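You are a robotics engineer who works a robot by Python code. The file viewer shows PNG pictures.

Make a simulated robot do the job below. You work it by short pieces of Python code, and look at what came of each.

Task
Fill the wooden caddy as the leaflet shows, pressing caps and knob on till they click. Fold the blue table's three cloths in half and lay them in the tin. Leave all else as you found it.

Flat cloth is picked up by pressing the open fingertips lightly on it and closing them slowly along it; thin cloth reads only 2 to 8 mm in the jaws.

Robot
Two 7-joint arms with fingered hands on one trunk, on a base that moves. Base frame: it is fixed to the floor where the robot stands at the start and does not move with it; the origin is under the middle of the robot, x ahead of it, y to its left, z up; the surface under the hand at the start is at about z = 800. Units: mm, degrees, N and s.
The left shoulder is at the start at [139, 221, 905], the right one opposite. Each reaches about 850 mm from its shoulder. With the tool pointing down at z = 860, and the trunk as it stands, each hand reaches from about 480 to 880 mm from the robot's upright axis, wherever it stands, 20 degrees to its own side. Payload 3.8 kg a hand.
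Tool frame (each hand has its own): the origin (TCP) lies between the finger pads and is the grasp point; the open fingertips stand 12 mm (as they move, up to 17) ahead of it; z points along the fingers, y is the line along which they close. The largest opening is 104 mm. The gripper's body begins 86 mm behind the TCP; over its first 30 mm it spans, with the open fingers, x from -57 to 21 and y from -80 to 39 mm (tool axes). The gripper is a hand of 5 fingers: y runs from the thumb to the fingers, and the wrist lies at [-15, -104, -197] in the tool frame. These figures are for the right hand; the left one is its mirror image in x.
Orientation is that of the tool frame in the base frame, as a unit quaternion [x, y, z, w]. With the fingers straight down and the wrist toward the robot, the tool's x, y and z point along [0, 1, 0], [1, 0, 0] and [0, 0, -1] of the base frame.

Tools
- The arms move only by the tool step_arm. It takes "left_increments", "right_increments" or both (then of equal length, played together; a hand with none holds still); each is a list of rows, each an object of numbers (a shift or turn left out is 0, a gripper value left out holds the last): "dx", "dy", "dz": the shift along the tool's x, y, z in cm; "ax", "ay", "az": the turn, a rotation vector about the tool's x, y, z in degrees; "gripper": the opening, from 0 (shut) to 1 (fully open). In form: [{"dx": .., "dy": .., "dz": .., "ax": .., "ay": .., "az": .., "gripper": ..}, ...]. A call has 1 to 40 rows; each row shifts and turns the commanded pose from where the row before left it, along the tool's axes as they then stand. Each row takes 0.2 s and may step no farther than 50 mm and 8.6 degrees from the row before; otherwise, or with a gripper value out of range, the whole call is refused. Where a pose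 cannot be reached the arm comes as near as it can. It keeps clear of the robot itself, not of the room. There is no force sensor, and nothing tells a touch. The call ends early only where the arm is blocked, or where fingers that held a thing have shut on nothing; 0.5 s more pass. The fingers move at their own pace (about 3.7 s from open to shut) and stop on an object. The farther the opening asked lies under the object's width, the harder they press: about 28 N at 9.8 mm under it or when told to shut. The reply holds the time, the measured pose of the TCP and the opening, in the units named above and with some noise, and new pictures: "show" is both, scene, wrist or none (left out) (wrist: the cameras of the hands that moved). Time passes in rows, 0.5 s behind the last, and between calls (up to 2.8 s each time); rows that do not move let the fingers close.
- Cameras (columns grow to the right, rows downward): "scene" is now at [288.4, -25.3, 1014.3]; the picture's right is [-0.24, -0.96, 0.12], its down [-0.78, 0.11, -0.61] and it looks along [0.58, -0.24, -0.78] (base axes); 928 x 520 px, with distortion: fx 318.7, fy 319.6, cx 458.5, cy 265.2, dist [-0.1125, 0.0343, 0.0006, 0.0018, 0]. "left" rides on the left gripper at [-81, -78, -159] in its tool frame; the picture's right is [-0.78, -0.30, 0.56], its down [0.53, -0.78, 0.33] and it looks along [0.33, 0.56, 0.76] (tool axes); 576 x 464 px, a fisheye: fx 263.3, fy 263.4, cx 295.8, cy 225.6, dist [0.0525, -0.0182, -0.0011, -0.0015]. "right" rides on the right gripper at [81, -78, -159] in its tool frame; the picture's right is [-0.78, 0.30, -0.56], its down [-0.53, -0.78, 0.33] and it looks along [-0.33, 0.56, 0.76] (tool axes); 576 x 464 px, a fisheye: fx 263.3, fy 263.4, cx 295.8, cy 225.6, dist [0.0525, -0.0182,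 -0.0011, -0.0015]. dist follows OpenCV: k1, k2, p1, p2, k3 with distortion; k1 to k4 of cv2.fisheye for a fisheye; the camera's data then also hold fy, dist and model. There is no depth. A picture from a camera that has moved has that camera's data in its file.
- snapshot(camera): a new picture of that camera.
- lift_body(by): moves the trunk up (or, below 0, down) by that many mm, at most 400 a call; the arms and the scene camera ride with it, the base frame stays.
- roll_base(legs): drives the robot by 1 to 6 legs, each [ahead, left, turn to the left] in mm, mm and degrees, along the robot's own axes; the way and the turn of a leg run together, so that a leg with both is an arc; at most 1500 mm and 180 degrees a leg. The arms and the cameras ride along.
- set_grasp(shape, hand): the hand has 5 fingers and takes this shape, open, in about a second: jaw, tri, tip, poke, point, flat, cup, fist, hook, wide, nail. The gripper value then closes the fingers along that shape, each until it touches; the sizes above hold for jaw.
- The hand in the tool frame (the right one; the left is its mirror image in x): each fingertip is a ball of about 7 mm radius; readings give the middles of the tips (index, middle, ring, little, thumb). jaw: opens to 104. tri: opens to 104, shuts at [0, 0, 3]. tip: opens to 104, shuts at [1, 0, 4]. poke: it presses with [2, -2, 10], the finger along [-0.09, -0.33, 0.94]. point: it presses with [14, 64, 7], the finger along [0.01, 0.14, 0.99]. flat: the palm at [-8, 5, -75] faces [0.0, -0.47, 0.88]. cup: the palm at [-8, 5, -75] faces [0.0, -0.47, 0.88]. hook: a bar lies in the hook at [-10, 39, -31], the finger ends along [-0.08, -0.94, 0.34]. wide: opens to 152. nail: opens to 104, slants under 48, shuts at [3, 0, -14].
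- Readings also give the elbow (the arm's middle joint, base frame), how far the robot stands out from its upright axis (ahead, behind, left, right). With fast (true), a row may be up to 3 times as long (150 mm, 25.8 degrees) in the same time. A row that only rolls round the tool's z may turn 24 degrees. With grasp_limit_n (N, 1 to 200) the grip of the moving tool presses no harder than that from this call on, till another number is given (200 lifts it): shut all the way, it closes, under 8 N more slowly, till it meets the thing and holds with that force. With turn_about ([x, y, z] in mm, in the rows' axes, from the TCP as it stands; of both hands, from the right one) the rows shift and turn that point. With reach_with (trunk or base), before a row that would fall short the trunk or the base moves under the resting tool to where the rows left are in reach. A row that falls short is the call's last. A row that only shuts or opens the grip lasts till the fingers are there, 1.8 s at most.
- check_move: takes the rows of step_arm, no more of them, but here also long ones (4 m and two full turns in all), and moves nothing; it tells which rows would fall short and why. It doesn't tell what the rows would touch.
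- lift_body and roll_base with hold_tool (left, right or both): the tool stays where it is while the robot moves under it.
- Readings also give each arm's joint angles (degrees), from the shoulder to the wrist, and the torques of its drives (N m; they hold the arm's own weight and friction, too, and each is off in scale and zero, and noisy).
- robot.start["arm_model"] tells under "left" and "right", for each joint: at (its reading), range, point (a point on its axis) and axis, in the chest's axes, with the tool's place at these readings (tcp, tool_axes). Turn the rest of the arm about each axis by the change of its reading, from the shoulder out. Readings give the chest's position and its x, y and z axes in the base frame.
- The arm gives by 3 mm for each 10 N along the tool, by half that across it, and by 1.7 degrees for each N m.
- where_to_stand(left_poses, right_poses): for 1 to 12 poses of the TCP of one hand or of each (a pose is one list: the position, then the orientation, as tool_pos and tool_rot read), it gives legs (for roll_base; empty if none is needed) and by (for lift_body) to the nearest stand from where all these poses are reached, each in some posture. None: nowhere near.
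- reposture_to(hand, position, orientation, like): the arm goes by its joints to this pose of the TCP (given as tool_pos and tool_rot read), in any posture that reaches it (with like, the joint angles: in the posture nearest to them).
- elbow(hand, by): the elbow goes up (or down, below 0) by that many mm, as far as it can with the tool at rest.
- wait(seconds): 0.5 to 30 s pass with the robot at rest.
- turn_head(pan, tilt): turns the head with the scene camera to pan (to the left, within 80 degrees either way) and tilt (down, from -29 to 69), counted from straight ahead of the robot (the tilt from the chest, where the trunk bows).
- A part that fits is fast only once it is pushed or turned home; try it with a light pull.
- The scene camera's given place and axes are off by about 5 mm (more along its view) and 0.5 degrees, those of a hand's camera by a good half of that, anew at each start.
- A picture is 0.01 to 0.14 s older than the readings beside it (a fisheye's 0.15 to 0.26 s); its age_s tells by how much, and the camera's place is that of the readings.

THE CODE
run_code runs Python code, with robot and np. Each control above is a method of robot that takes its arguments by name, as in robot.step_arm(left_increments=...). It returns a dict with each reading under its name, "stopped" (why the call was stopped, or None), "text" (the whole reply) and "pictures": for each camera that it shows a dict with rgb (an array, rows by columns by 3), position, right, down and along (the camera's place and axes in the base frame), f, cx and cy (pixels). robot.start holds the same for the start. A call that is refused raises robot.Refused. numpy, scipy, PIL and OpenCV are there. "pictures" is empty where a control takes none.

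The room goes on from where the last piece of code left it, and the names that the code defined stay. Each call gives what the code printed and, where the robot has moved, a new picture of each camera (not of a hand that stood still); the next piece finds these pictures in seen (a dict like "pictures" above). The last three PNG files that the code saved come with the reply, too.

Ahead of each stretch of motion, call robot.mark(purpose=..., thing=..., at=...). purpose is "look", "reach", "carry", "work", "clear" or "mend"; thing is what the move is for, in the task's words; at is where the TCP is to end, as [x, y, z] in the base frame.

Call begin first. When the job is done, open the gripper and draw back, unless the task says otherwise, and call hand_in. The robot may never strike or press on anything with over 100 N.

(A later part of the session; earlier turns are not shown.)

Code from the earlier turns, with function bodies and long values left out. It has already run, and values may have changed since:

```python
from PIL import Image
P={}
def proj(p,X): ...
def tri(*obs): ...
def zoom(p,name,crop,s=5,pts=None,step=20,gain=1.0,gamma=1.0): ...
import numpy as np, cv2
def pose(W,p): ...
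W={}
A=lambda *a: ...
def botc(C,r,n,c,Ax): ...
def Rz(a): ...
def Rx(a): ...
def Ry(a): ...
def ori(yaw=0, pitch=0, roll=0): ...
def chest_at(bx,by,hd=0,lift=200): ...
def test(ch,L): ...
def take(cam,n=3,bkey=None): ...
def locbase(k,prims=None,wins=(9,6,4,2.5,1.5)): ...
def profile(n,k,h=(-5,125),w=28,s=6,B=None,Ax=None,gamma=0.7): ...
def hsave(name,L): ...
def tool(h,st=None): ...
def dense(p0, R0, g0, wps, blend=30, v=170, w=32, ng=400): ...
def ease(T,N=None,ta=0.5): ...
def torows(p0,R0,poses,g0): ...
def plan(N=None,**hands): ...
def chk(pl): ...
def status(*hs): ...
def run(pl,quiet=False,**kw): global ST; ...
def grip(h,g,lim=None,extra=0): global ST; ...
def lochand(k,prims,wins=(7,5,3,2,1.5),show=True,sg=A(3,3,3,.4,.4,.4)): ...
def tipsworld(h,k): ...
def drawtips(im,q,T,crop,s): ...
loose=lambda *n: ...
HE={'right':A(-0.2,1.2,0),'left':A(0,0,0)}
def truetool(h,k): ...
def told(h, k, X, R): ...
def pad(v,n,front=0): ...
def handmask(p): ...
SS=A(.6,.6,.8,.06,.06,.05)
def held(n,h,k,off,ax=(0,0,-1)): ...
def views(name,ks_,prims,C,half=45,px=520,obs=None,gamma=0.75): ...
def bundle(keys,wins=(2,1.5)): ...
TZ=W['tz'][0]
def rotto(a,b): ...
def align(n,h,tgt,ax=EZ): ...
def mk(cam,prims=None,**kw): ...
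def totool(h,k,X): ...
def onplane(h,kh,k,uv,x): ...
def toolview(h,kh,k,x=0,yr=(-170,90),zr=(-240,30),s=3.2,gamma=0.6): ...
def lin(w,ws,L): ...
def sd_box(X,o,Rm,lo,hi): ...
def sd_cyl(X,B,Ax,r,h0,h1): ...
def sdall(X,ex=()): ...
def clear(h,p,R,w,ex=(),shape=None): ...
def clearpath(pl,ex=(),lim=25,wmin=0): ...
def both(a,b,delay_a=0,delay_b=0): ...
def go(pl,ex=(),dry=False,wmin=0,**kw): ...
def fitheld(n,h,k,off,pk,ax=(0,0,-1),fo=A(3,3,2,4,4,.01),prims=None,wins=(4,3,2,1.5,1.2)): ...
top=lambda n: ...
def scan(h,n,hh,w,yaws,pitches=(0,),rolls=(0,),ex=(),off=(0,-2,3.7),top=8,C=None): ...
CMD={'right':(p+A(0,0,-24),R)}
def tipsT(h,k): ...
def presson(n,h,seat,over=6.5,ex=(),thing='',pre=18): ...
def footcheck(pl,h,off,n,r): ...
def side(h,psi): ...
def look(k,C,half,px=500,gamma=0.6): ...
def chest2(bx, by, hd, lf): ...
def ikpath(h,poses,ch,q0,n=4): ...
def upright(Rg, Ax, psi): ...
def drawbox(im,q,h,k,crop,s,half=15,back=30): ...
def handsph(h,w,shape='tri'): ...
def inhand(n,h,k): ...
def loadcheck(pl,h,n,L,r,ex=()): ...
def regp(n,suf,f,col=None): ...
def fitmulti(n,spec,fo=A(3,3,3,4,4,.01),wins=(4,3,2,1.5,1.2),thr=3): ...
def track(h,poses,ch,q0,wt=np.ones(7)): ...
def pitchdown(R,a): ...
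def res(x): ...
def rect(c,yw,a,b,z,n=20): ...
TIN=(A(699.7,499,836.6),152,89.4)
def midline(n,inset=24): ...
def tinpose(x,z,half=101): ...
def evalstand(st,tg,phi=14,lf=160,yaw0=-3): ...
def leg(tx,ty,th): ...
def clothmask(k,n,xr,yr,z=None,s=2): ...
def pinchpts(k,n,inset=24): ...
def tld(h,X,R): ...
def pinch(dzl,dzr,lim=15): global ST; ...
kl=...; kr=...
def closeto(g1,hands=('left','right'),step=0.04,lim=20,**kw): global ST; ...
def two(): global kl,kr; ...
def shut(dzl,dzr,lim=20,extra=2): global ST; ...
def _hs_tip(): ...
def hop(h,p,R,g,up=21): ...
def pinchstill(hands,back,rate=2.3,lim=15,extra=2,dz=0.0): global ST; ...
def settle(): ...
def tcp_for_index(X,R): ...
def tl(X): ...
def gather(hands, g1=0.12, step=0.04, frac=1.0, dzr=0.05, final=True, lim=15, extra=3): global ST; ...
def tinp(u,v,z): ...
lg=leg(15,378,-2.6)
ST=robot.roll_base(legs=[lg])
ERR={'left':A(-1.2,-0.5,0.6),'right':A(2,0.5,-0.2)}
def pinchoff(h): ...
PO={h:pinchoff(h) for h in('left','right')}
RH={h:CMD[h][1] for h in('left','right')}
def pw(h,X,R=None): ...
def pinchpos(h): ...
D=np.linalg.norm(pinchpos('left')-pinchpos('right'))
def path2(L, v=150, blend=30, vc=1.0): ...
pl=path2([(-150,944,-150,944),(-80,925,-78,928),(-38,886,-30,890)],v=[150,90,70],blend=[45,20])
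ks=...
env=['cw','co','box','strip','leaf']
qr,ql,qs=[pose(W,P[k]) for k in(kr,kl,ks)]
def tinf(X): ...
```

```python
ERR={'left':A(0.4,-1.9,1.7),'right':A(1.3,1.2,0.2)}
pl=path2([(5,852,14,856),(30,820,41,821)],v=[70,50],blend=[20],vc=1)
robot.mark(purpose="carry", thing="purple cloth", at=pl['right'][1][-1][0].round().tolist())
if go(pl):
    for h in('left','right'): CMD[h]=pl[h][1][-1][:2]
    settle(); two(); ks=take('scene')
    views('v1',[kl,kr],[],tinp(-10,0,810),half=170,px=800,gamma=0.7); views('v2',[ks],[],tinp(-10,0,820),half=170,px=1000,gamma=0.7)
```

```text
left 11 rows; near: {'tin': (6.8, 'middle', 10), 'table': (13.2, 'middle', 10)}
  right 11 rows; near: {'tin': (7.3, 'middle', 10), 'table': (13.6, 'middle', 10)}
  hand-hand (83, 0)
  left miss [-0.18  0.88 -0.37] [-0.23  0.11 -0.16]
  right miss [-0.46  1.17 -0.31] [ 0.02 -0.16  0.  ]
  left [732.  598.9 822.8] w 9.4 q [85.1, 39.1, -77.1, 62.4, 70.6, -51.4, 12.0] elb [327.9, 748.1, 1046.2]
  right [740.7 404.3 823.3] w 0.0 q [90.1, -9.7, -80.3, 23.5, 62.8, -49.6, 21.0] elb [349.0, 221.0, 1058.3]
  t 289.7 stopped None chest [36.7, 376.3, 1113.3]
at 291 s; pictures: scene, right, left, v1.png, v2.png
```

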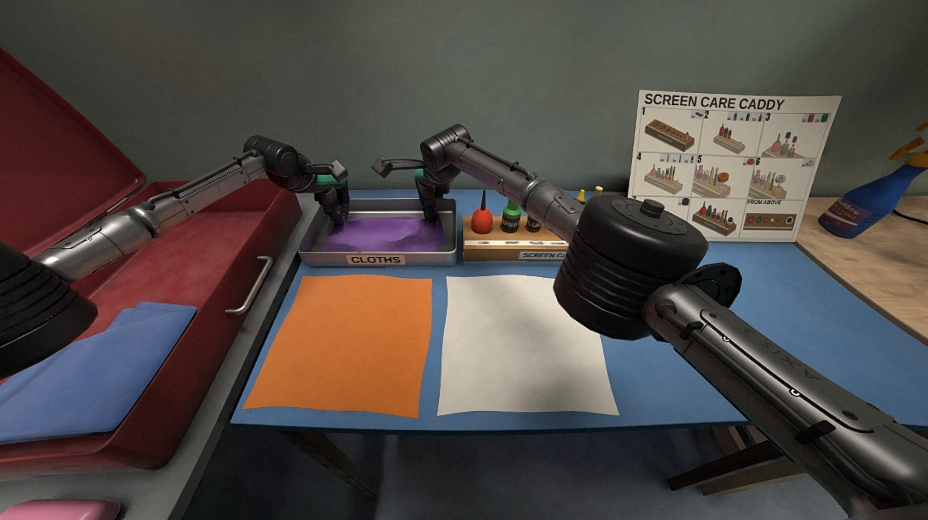

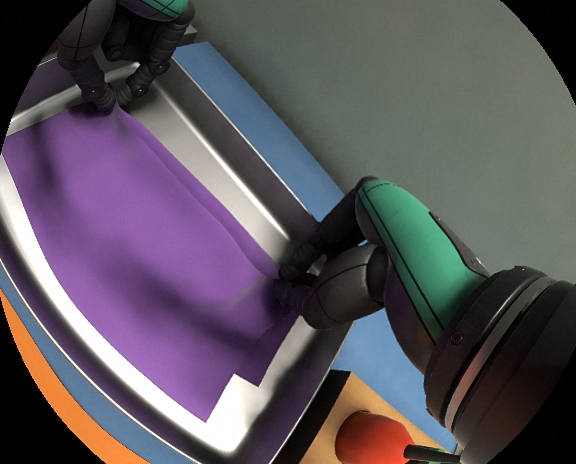

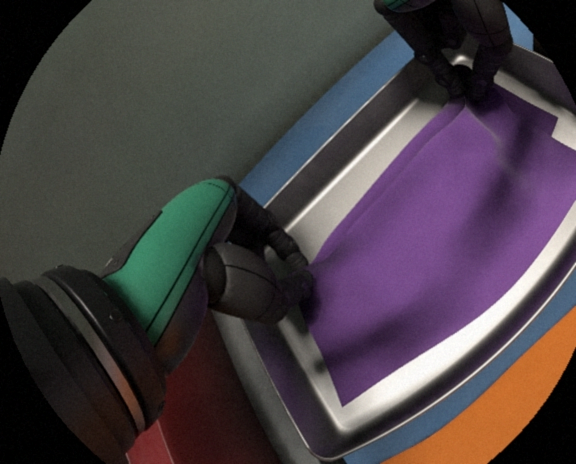

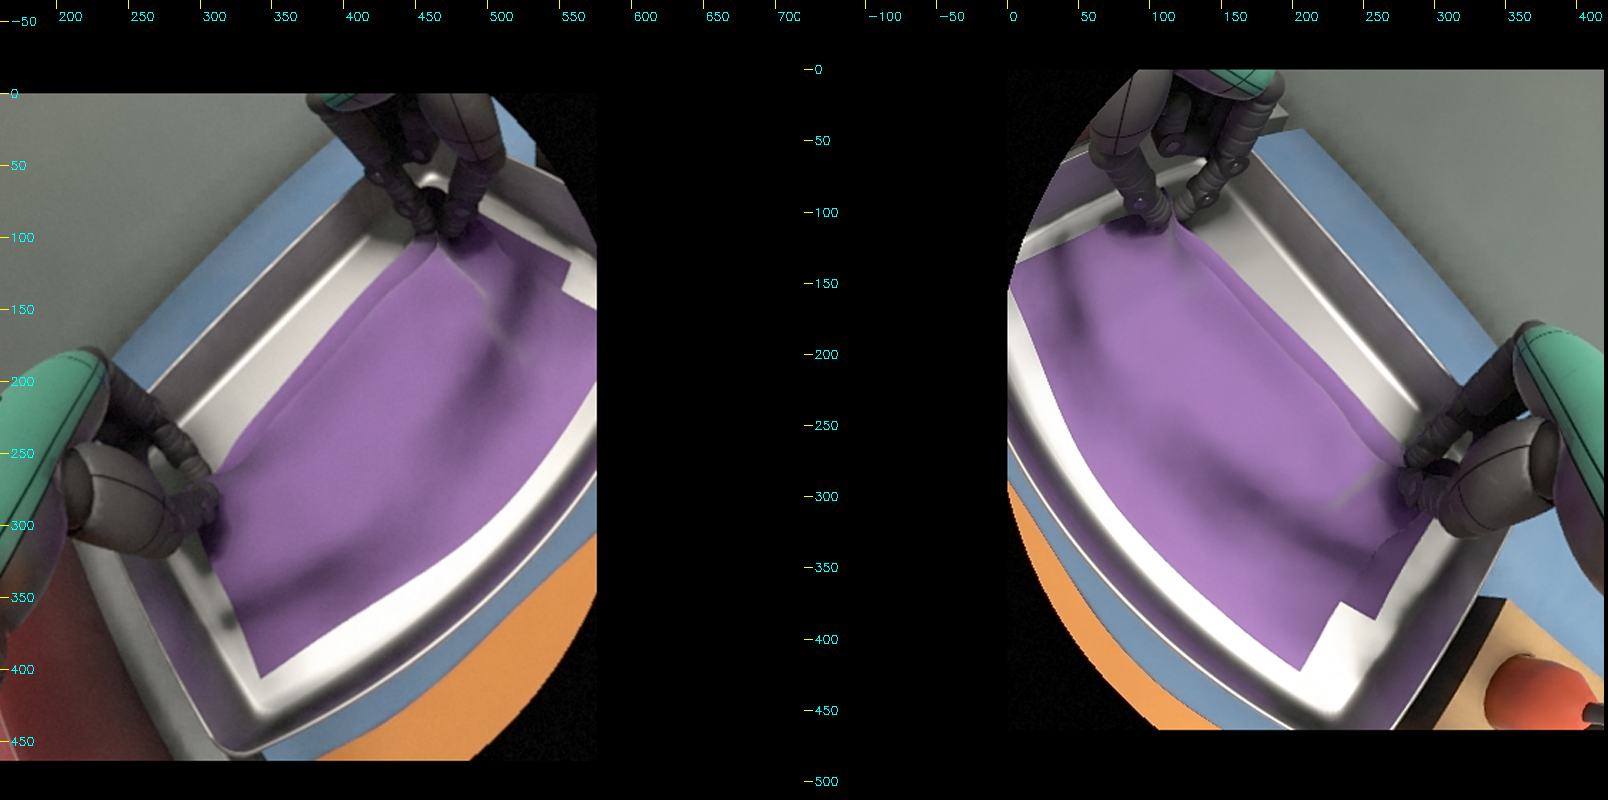

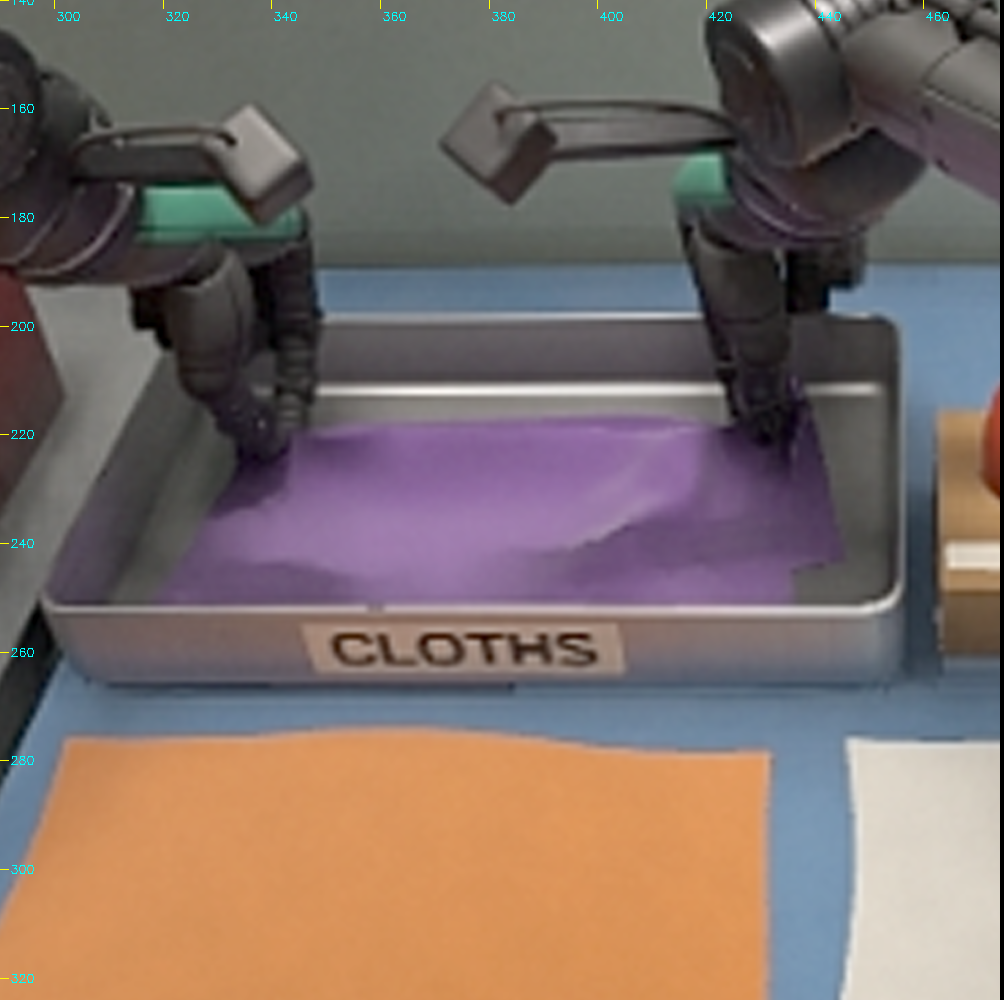

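```python
EK={'right':'R176','left':'L177'}; W['e_L177']=A(0.2,-1.9,1.5,-0.3,0.0,-0.1)
for k,h in((kr,'right'),(kl,'left')): W['e_'+k]=W['e_'+EK[h]].copy()
def tinview(k,z=803,s=3,gamma=0.7,ur=(-100,100),vr=(-165,165)):
    q=pose(W,P[k]); H=int((ur[1]-ur[0])*s); Wd=int((vr[1]-vr[0])*s)
    V,U=np.meshgrid(vr[1]-np.arange(Wd)/s,ur[1]-np.arange(H)/s)
    X=np.c_[U.ravel(),V.ravel(),np.zeros(U.size)]@Rz(-2.2).T+A(TIN[0][0],TIN[0][1],z)
    uv=proj(q,X).astype(np.float32); rgb=np.clip(255*(q['rgb']/255.)**gamma,0,255).astype(np.uint8)
    im=cv2.remap(rgb,uv[:,0].reshape(H,Wd),uv[:,1].reshape(H,Wd),cv2.INTER_CUBIC); o=im.copy()
    for u in range(-100,101,25):
        r=int((ur[1]-u)*s); cv2.line(o,(0,r),(Wd,r),(255,255,0),1)
        for I in(im,o): cv2.putText(I,str(u),(2,r-2),0,0.45,(0,255,255),1)
    for v in range(-150,151,25):
        c=int((vr[1]-v)*s); cv2.line(o,(c,0),(c,H),(255,255,0),1)
        for I in(im,o): cv2.putText(I,str(v),(c+2,12),0,0.45,(0,255,255),1)
    return cv2.addWeighted(im,0.75,o,0.25,0)
def tinshow(*ks_,name='t1',**kw): Image.fromarray(np.vstack([tinview(k,**kw) for k in ks_])).save(name+'.png')
tinshow(kr,kl)
views('v1',[kl,kr],[],tinp(41,-100,820),half=60,px=700,gamma=0.5); views('v2',[kr,kl],[],tinp(30,100,820),half=60,px=700,gamma=0.5)
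```

```text
at 291 s; pictures: t1.png, v1.png, v2.png
```

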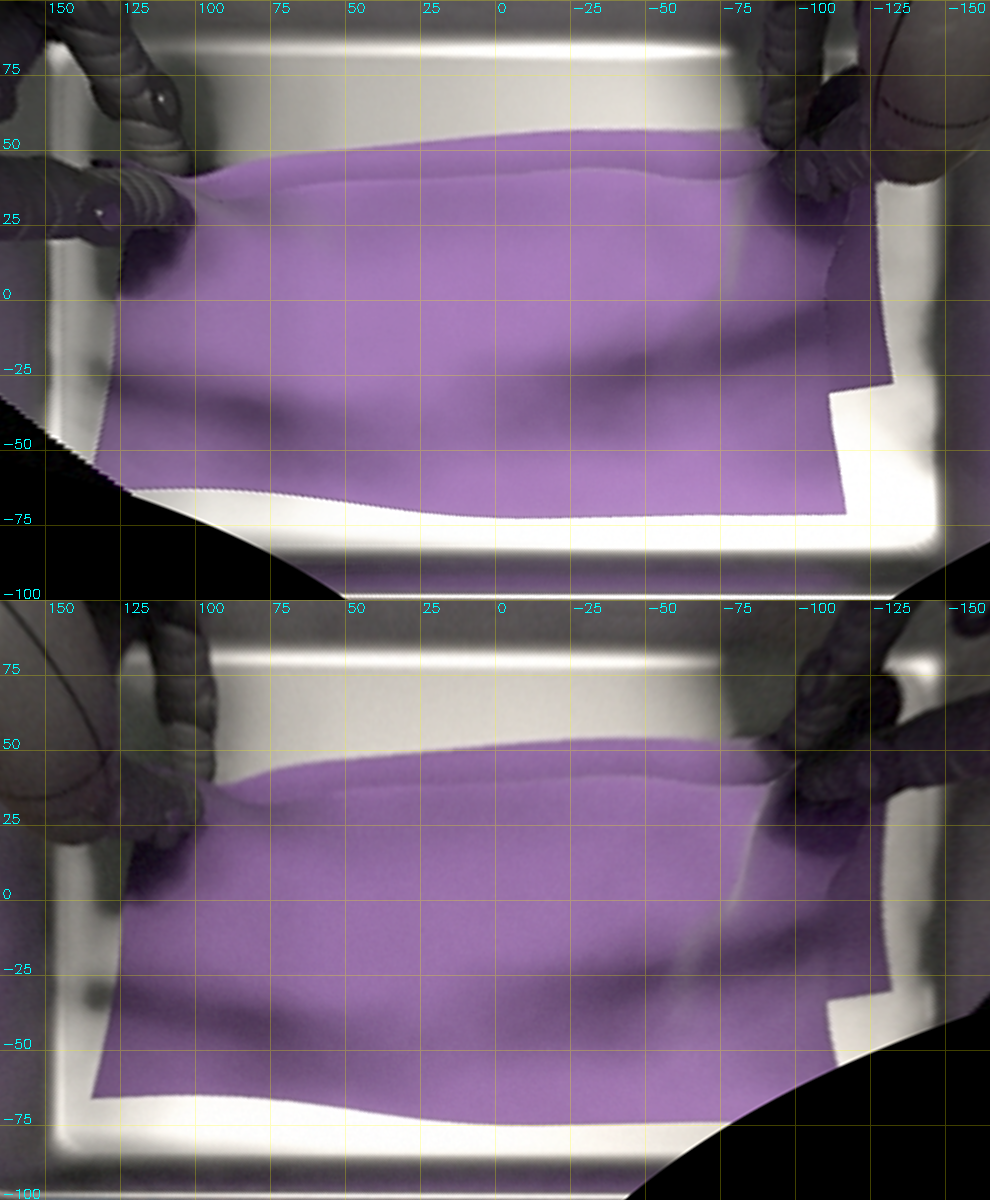

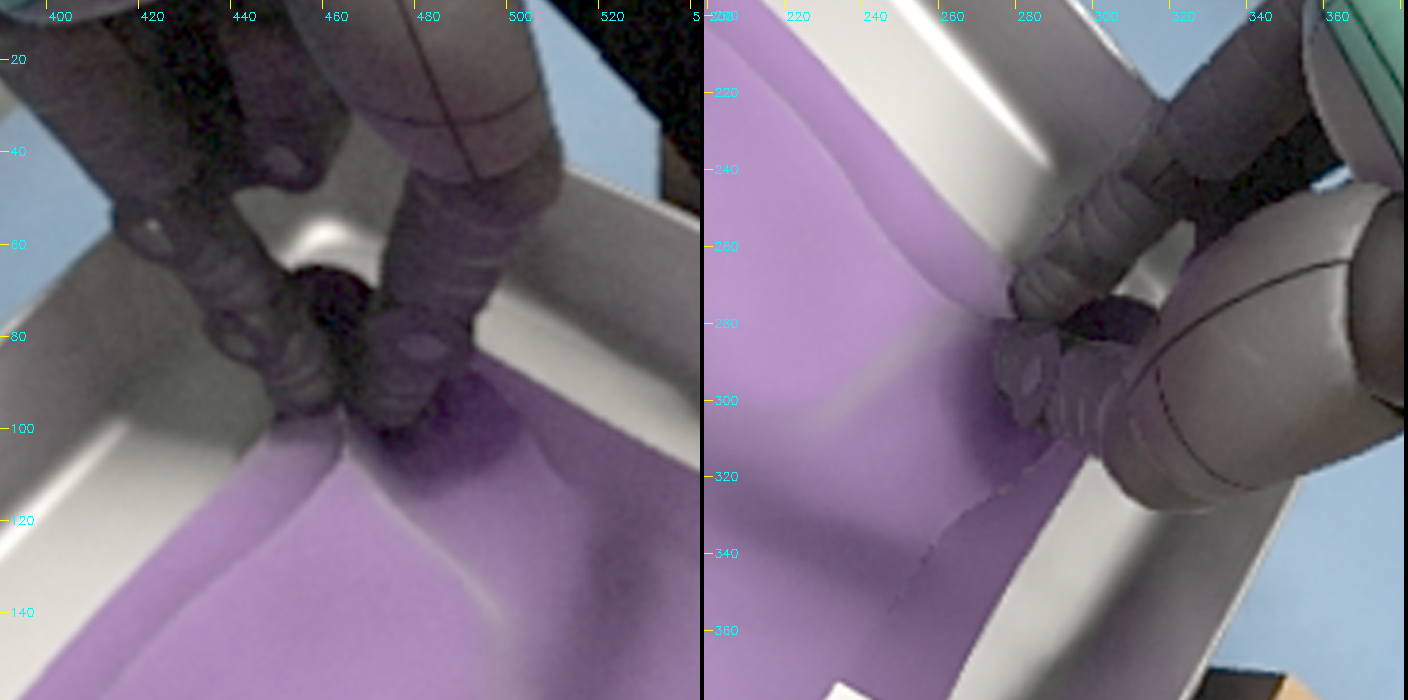

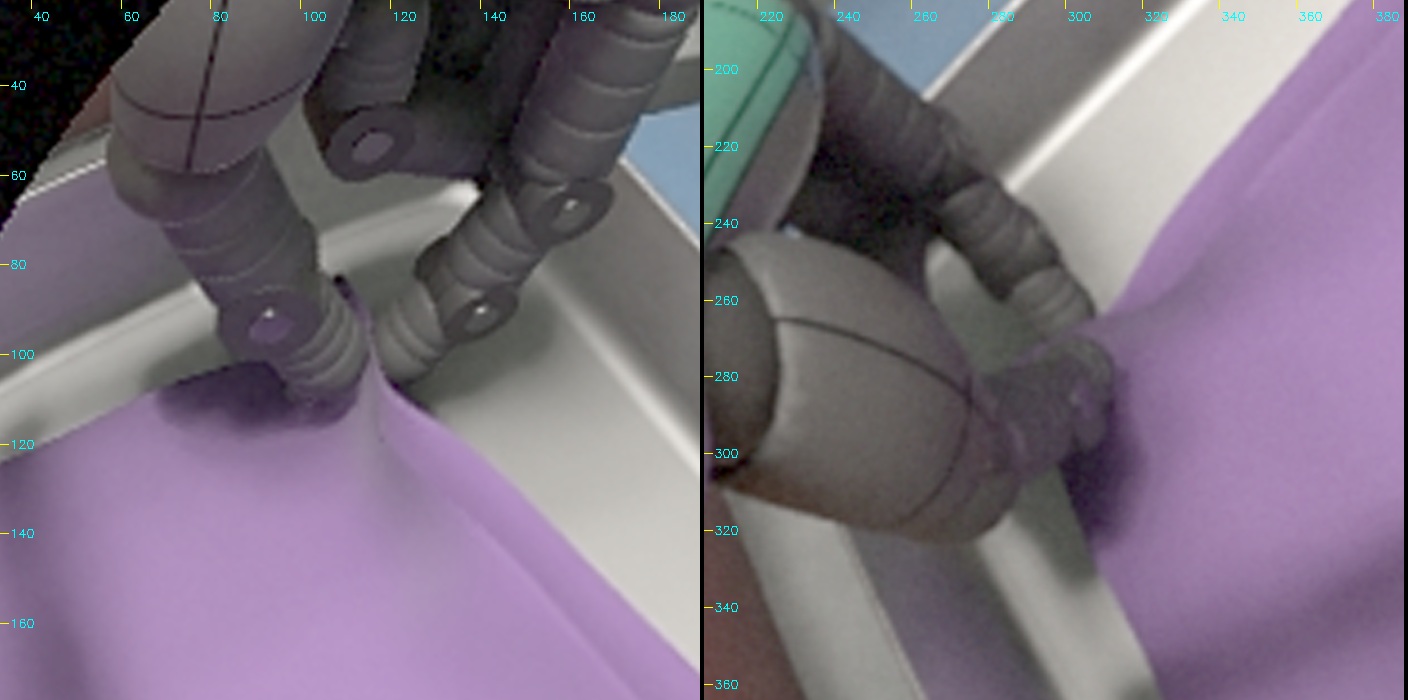

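```python
RH0={h:RH[h].copy() for h in RH}
def pit(h,p): return Rz(-2.2)@Ry(-p)@Rz(2.2)@RH0[h]
def path2(L,v=150,blend=30,vc=1.0):
    wl=[];wr=[]
    for uL,zL,uR,zR,p in L:
        hw=np.sqrt(D*D-(uL-uR)**2-(zL-zR)**2)/2
        wl.append((pw('left',tinp(uL,vc+hw,zL),pit('left',p)),pit('left',p))); wr.append((pw('right',tinp(uR,vc-hw,zR),pit('right',p)),pit('right',p)))
    return plan(left=dict(wps=wl,v=v,blend=blend,start=CMD['left']),right=dict(wps=wr,v=v,blend=blend,start=CMD['right']))
D=193.0
pl=path2([(45,900,50,902,10),(72,940,74,944,18),(112,942,112,946,24),(100,918,100,924,22),(48,884,44,890,17)],v=[110,110,90,70,70],blend=[25,20,10,12],vc=0)
robot.mark(purpose="mend", thing="purple cloth", at=tinp(-33,-96,825).round().tolist())
if go(pl):
    for h in('left','right'): CMD[h]=pl[h][1][-1][:2]
    settle(); two(); ks=take('scene')
    views('v1',[kl,kr],[],tinp(60,0,850),half=170,px=800,gamma=0.7); views('v2',[ks],[],tinp(60,0,850),half=170,px=1000,gamma=0.7)
```

```text
left 17 rows; near: {'table': (17.2, 'middle', 0), 'tin': (10.9, 'middle', 0)}
  right 17 rows; near: {'table': (17.8, 'middle', 0), 'tin': (10.5, 'middle', 0)}
  hand-hand (85, 0)
  left miss [ 0.22  1.26 -1.6 ] [-0.27  0.06  0.12]
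  right miss [ 0.26  1.6  -0.16] [-0.33 -0.11  0.03]
  left [749.  598.4 885.1] w 9.4 q [85.5, 47.6, -76.4, 77.6, 55.3, -41.3, 26.0] elb [304.1, 784.1, 1053.9]
  right [743.3 402.9 893.9] w 0.0 q [94.1, 7.5, -87.8, 59.5, 41.8, -50.0, 49.6] elb [357.9, 134.1, 1071.8]
  t 294.4 stopped None chest [37.3, 376.4, 1112.3]
at 297 s; pictures: scene, right, left, v1.png, v2.png
```

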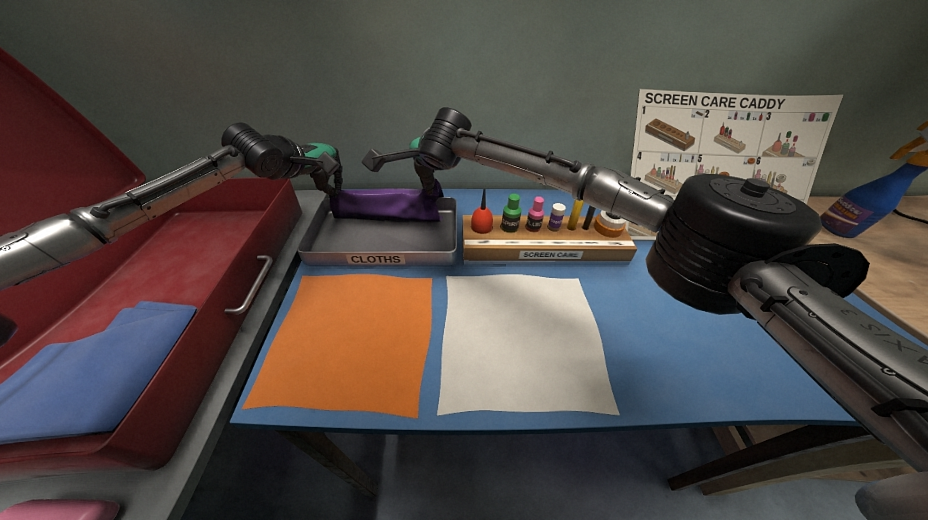

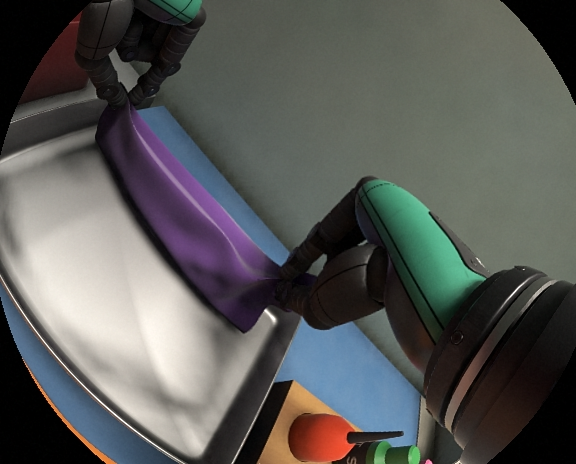

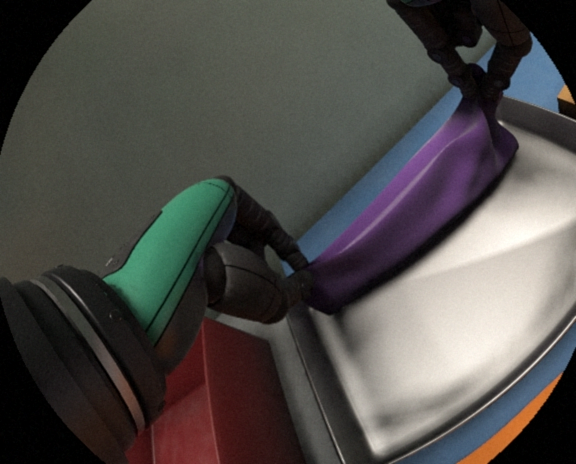

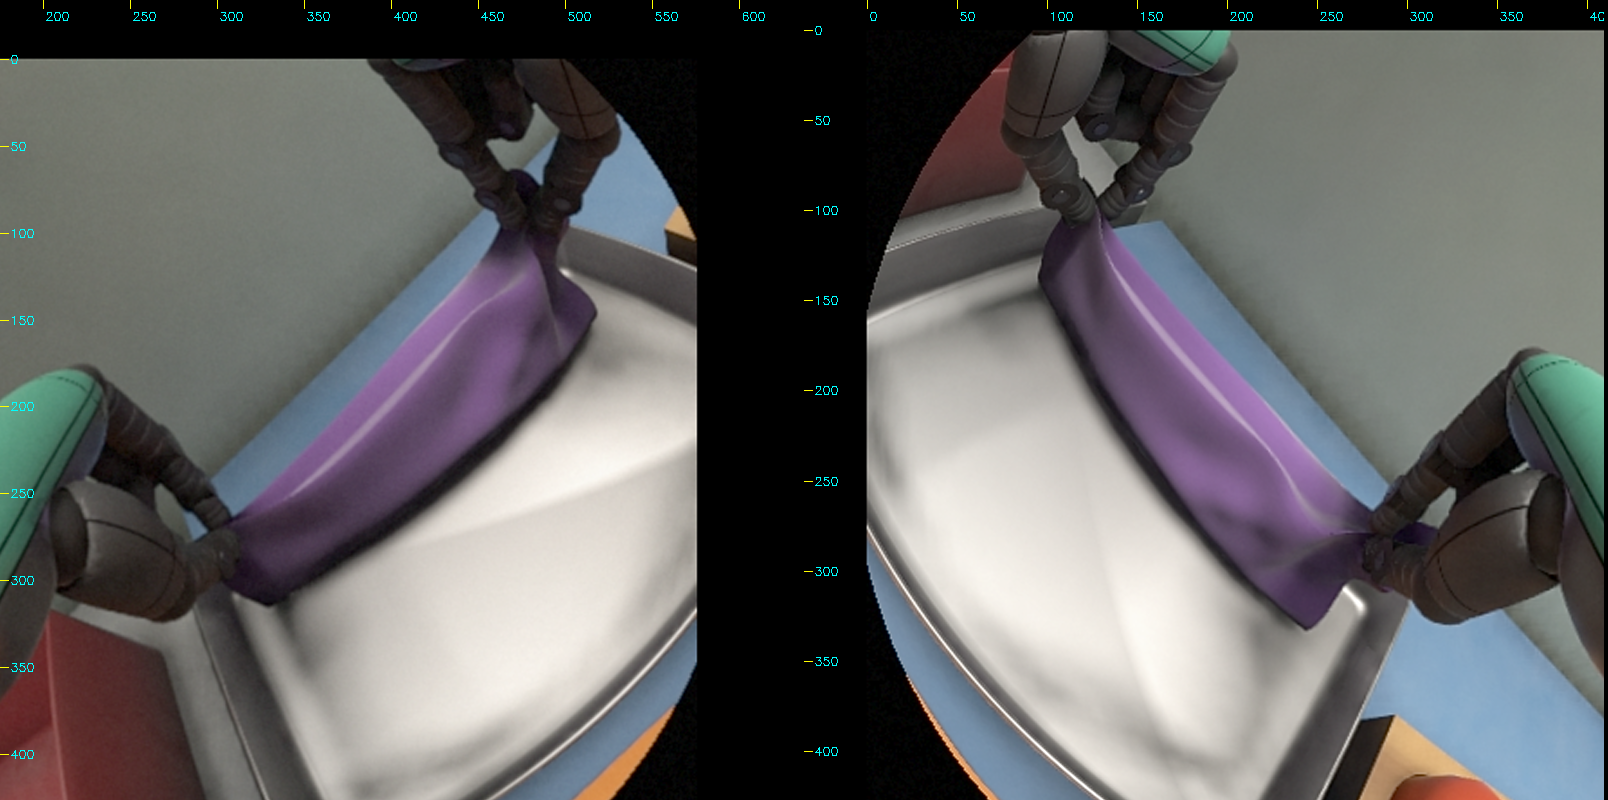

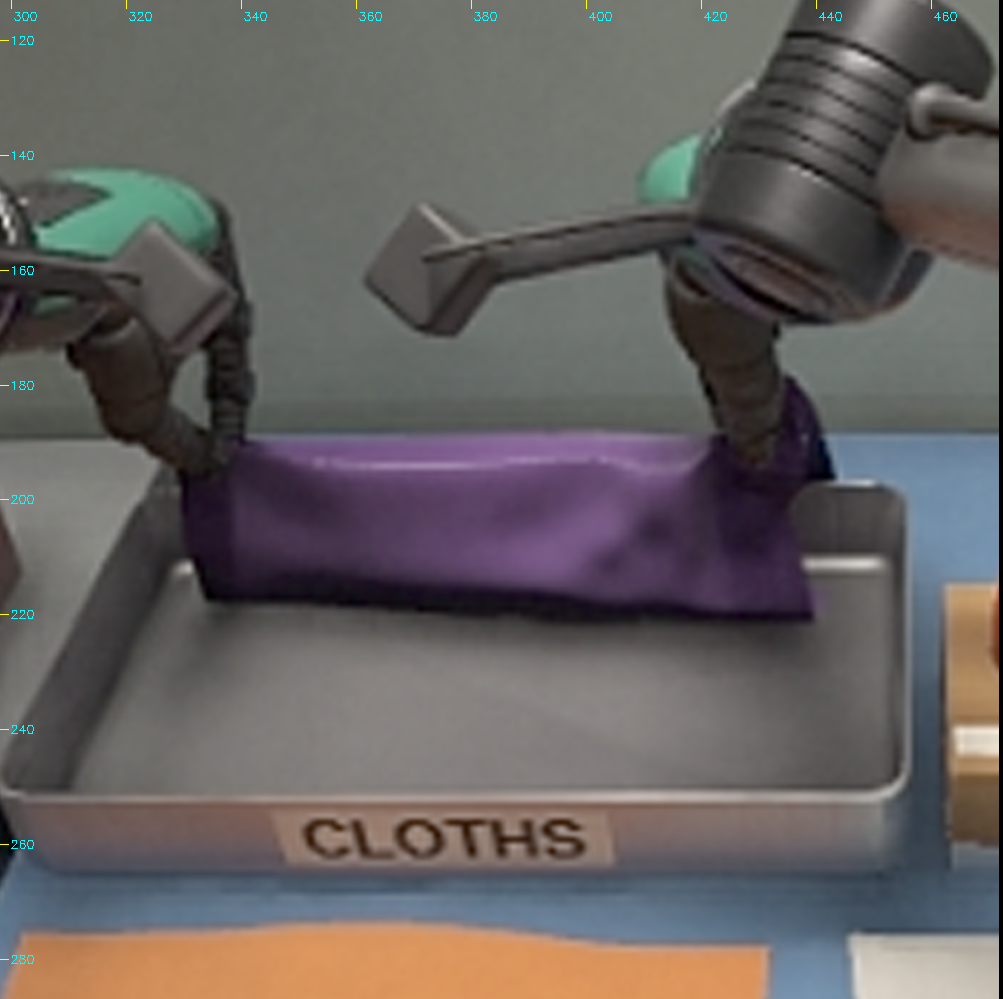

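```python
pl=path2([(5,850,0,854,15),(-30,820,-35,821,13)],v=[70,50],blend=[20],vc=0)
robot.mark(purpose="carry", thing="purple cloth", at=pl['right'][1][-1][0].round().tolist())
if go(pl):
    for h in('left','right'): CMD[h]=pl[h][1][-1][:2]
    settle(); two(); ks=take('scene')
    lochand(kr,['cw','co','box','strip'])
    tinshow(kr,kl)
    views('v2',[ks],[],tinp(0,0,820),half=170,px=1000,gamma=0.7)
```

```text
left 12 rows; near: {'tin': (5.2, 'thumb', 11), 'table': (11.8, 'thumb', 11)}
  right 12 rows; near: {'tin': (6.7, 'thumb', 11), 'table': (13.6, 'thumb', 11)}
  hand-hand (86, 0)
  left miss [-0.35  0.64 -1.25] [-0.13 -0.1  -0.18]
  right miss [-0.08  2.41 -0.04] [-0.21  0.21 -0.1 ]
  left [670.8 600.8 821.6] w 9.4 q [78.4, 58.0, -78.9, 94.5, 46.8, -41.2, 37.8] elb [260.9, 820.9, 1042.2]
  right [664.3 406.7 824.7] w 0.0 q [88.2, 15.3, -91.1, 78.8, 33.9, -56.6, 62.4] elb [348.1, 94.0, 1041.1]
  t 299.4 stopped None chest [37.1, 376.4, 1112.2]
R185 e [ 1.66  1.66 -0.17 -0.14 -0.26  0.05] {'R185': (126, 0.06)} sd [0.15 0.28 0.45 0.2  0.18 0.09]
at 302 s; pictures: scene, right, left, t1.png, v2.png
```

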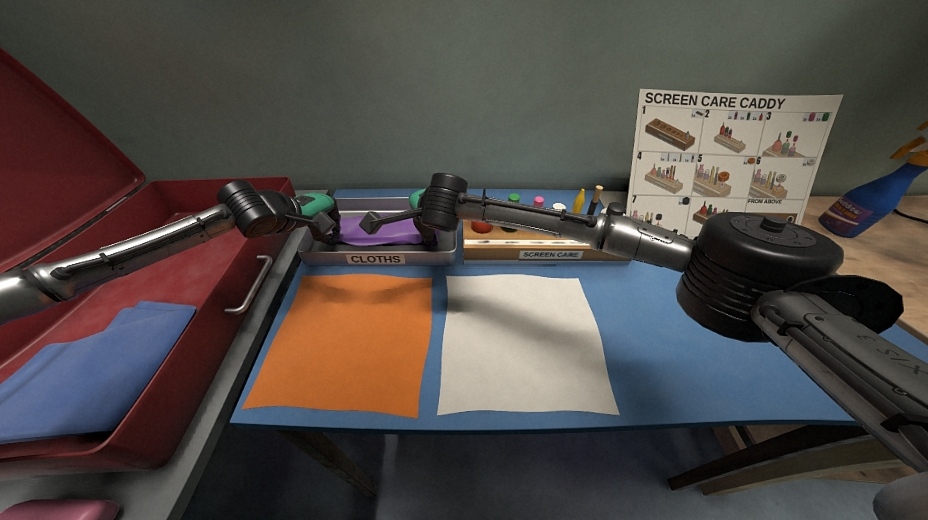

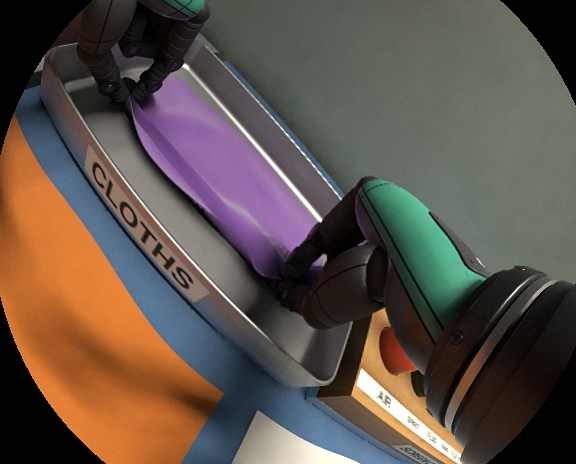

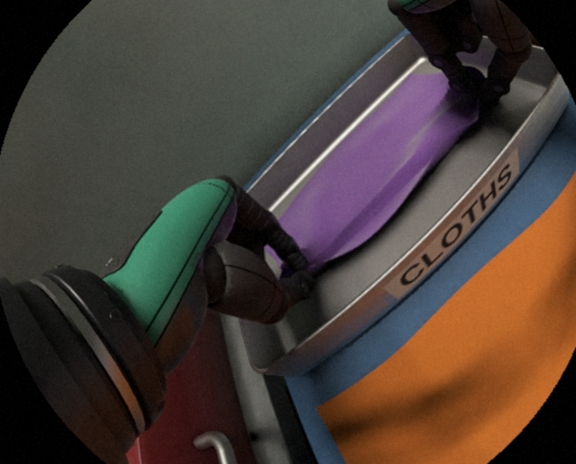

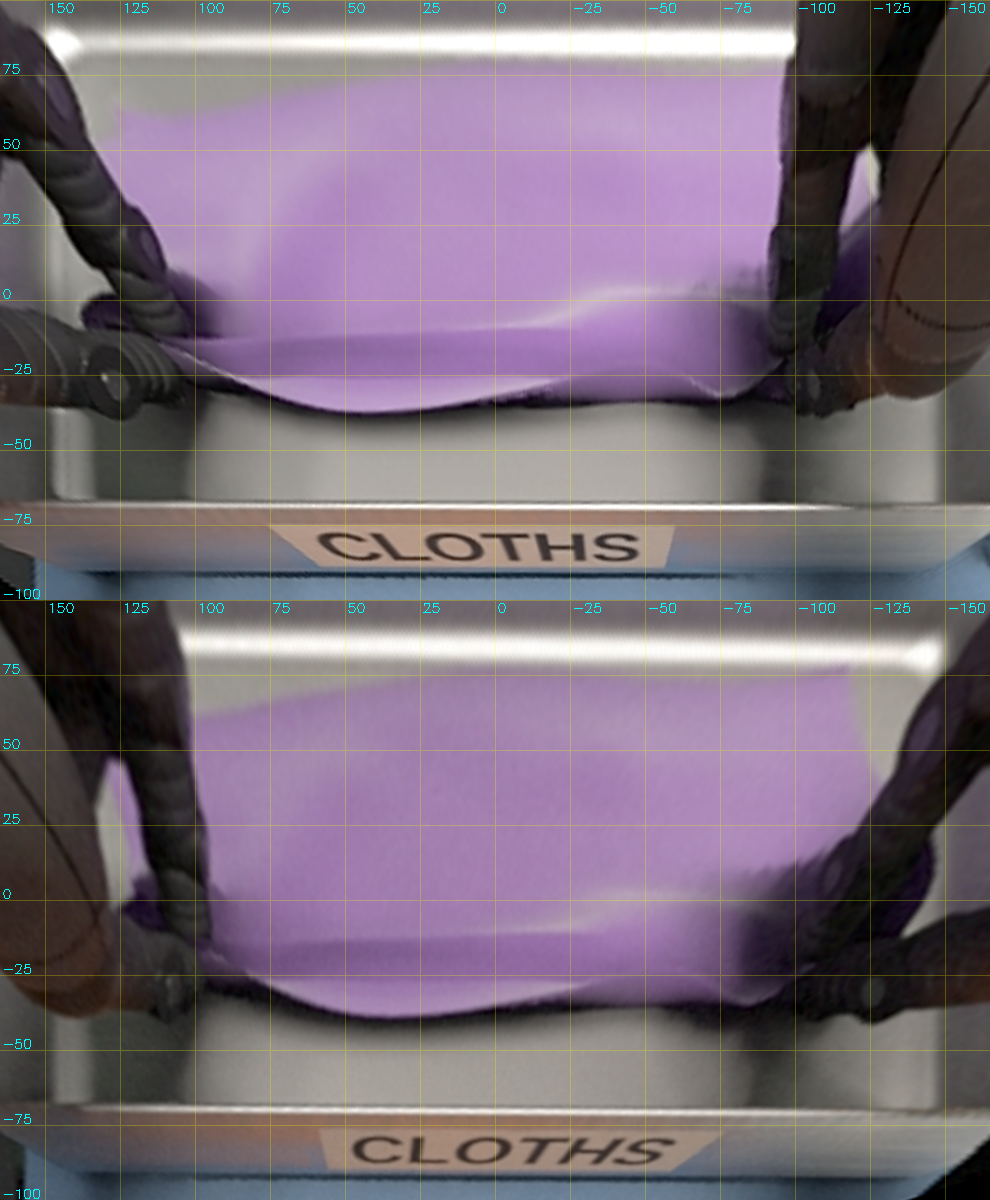

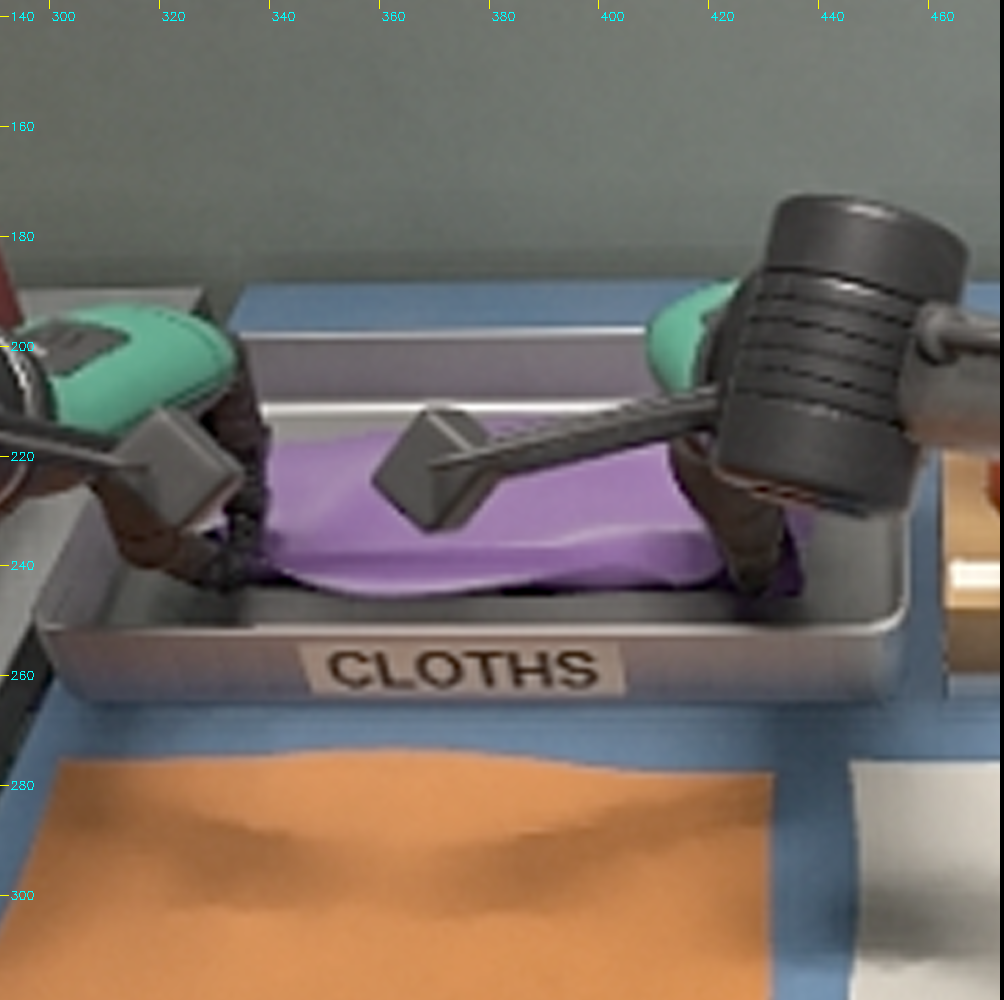

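```python
def enh(k,z=803,s=4,ur=(-60,95),vr=(-150,150),gain=9):
    q=pose(W,P[k]); H=int((ur[1]-ur[0])*s); Wd=int((vr[1]-vr[0])*s)
    V,U=np.meshgrid(vr[1]-np.arange(Wd)/s,ur[1]-np.arange(H)/s)
    X=np.c_[U.ravel(),V.ravel(),np.zeros(U.size)]@Rz(-2.2).T+A(TIN[0][0],TIN[0][1],z)
    uv=proj(q,X).astype(np.float32)
    im=cv2.remap(q['rgb'].astype(np.float32),uv[:,0].reshape(H,Wd),uv[:,1].reshape(H,Wd),cv2.INTER_CUBIC)
    g=im.mean(2); d=cv2.GaussianBlur(g,(0,0),1.5)-cv2.GaussianBlur(g,(0,0),12)
    o=np.clip(im*0.35+90+d[...,None]*gain,0,255).astype(np.uint8).copy()
    for u in range(-75,100,25): cv2.putText(o,'-'+' '+str(u),(0,int((ur[1]-u)*s)+4),0,0.45,(255,255,0),1)
    for v in range(-150,151,25): cv2.putText(o,'|'+str(v),(int((vr[1]-v)*s)-2,12),0,0.45,(255,255,0),1)
    return o
def takeN(cam,n=8):
    k=take(cam,n)
    if cam!='scene': W['e_'+k]=W['e_'+EK[cam]].copy()
    return k
kr=takeN('right'); kl=takeN('left')
Image.fromarray(np.vstack([enh(kr),enh(kl)])).save('t1.png')
zoom(P[kr],'z1',(110,40,350,310),s=4,gamma=0.8); zoom(P[kl],'z2',(250,40,520,310),s=4,gamma=0.8)
```

```text
at 303 s; pictures: t1.png, z1.png, z2.png
```

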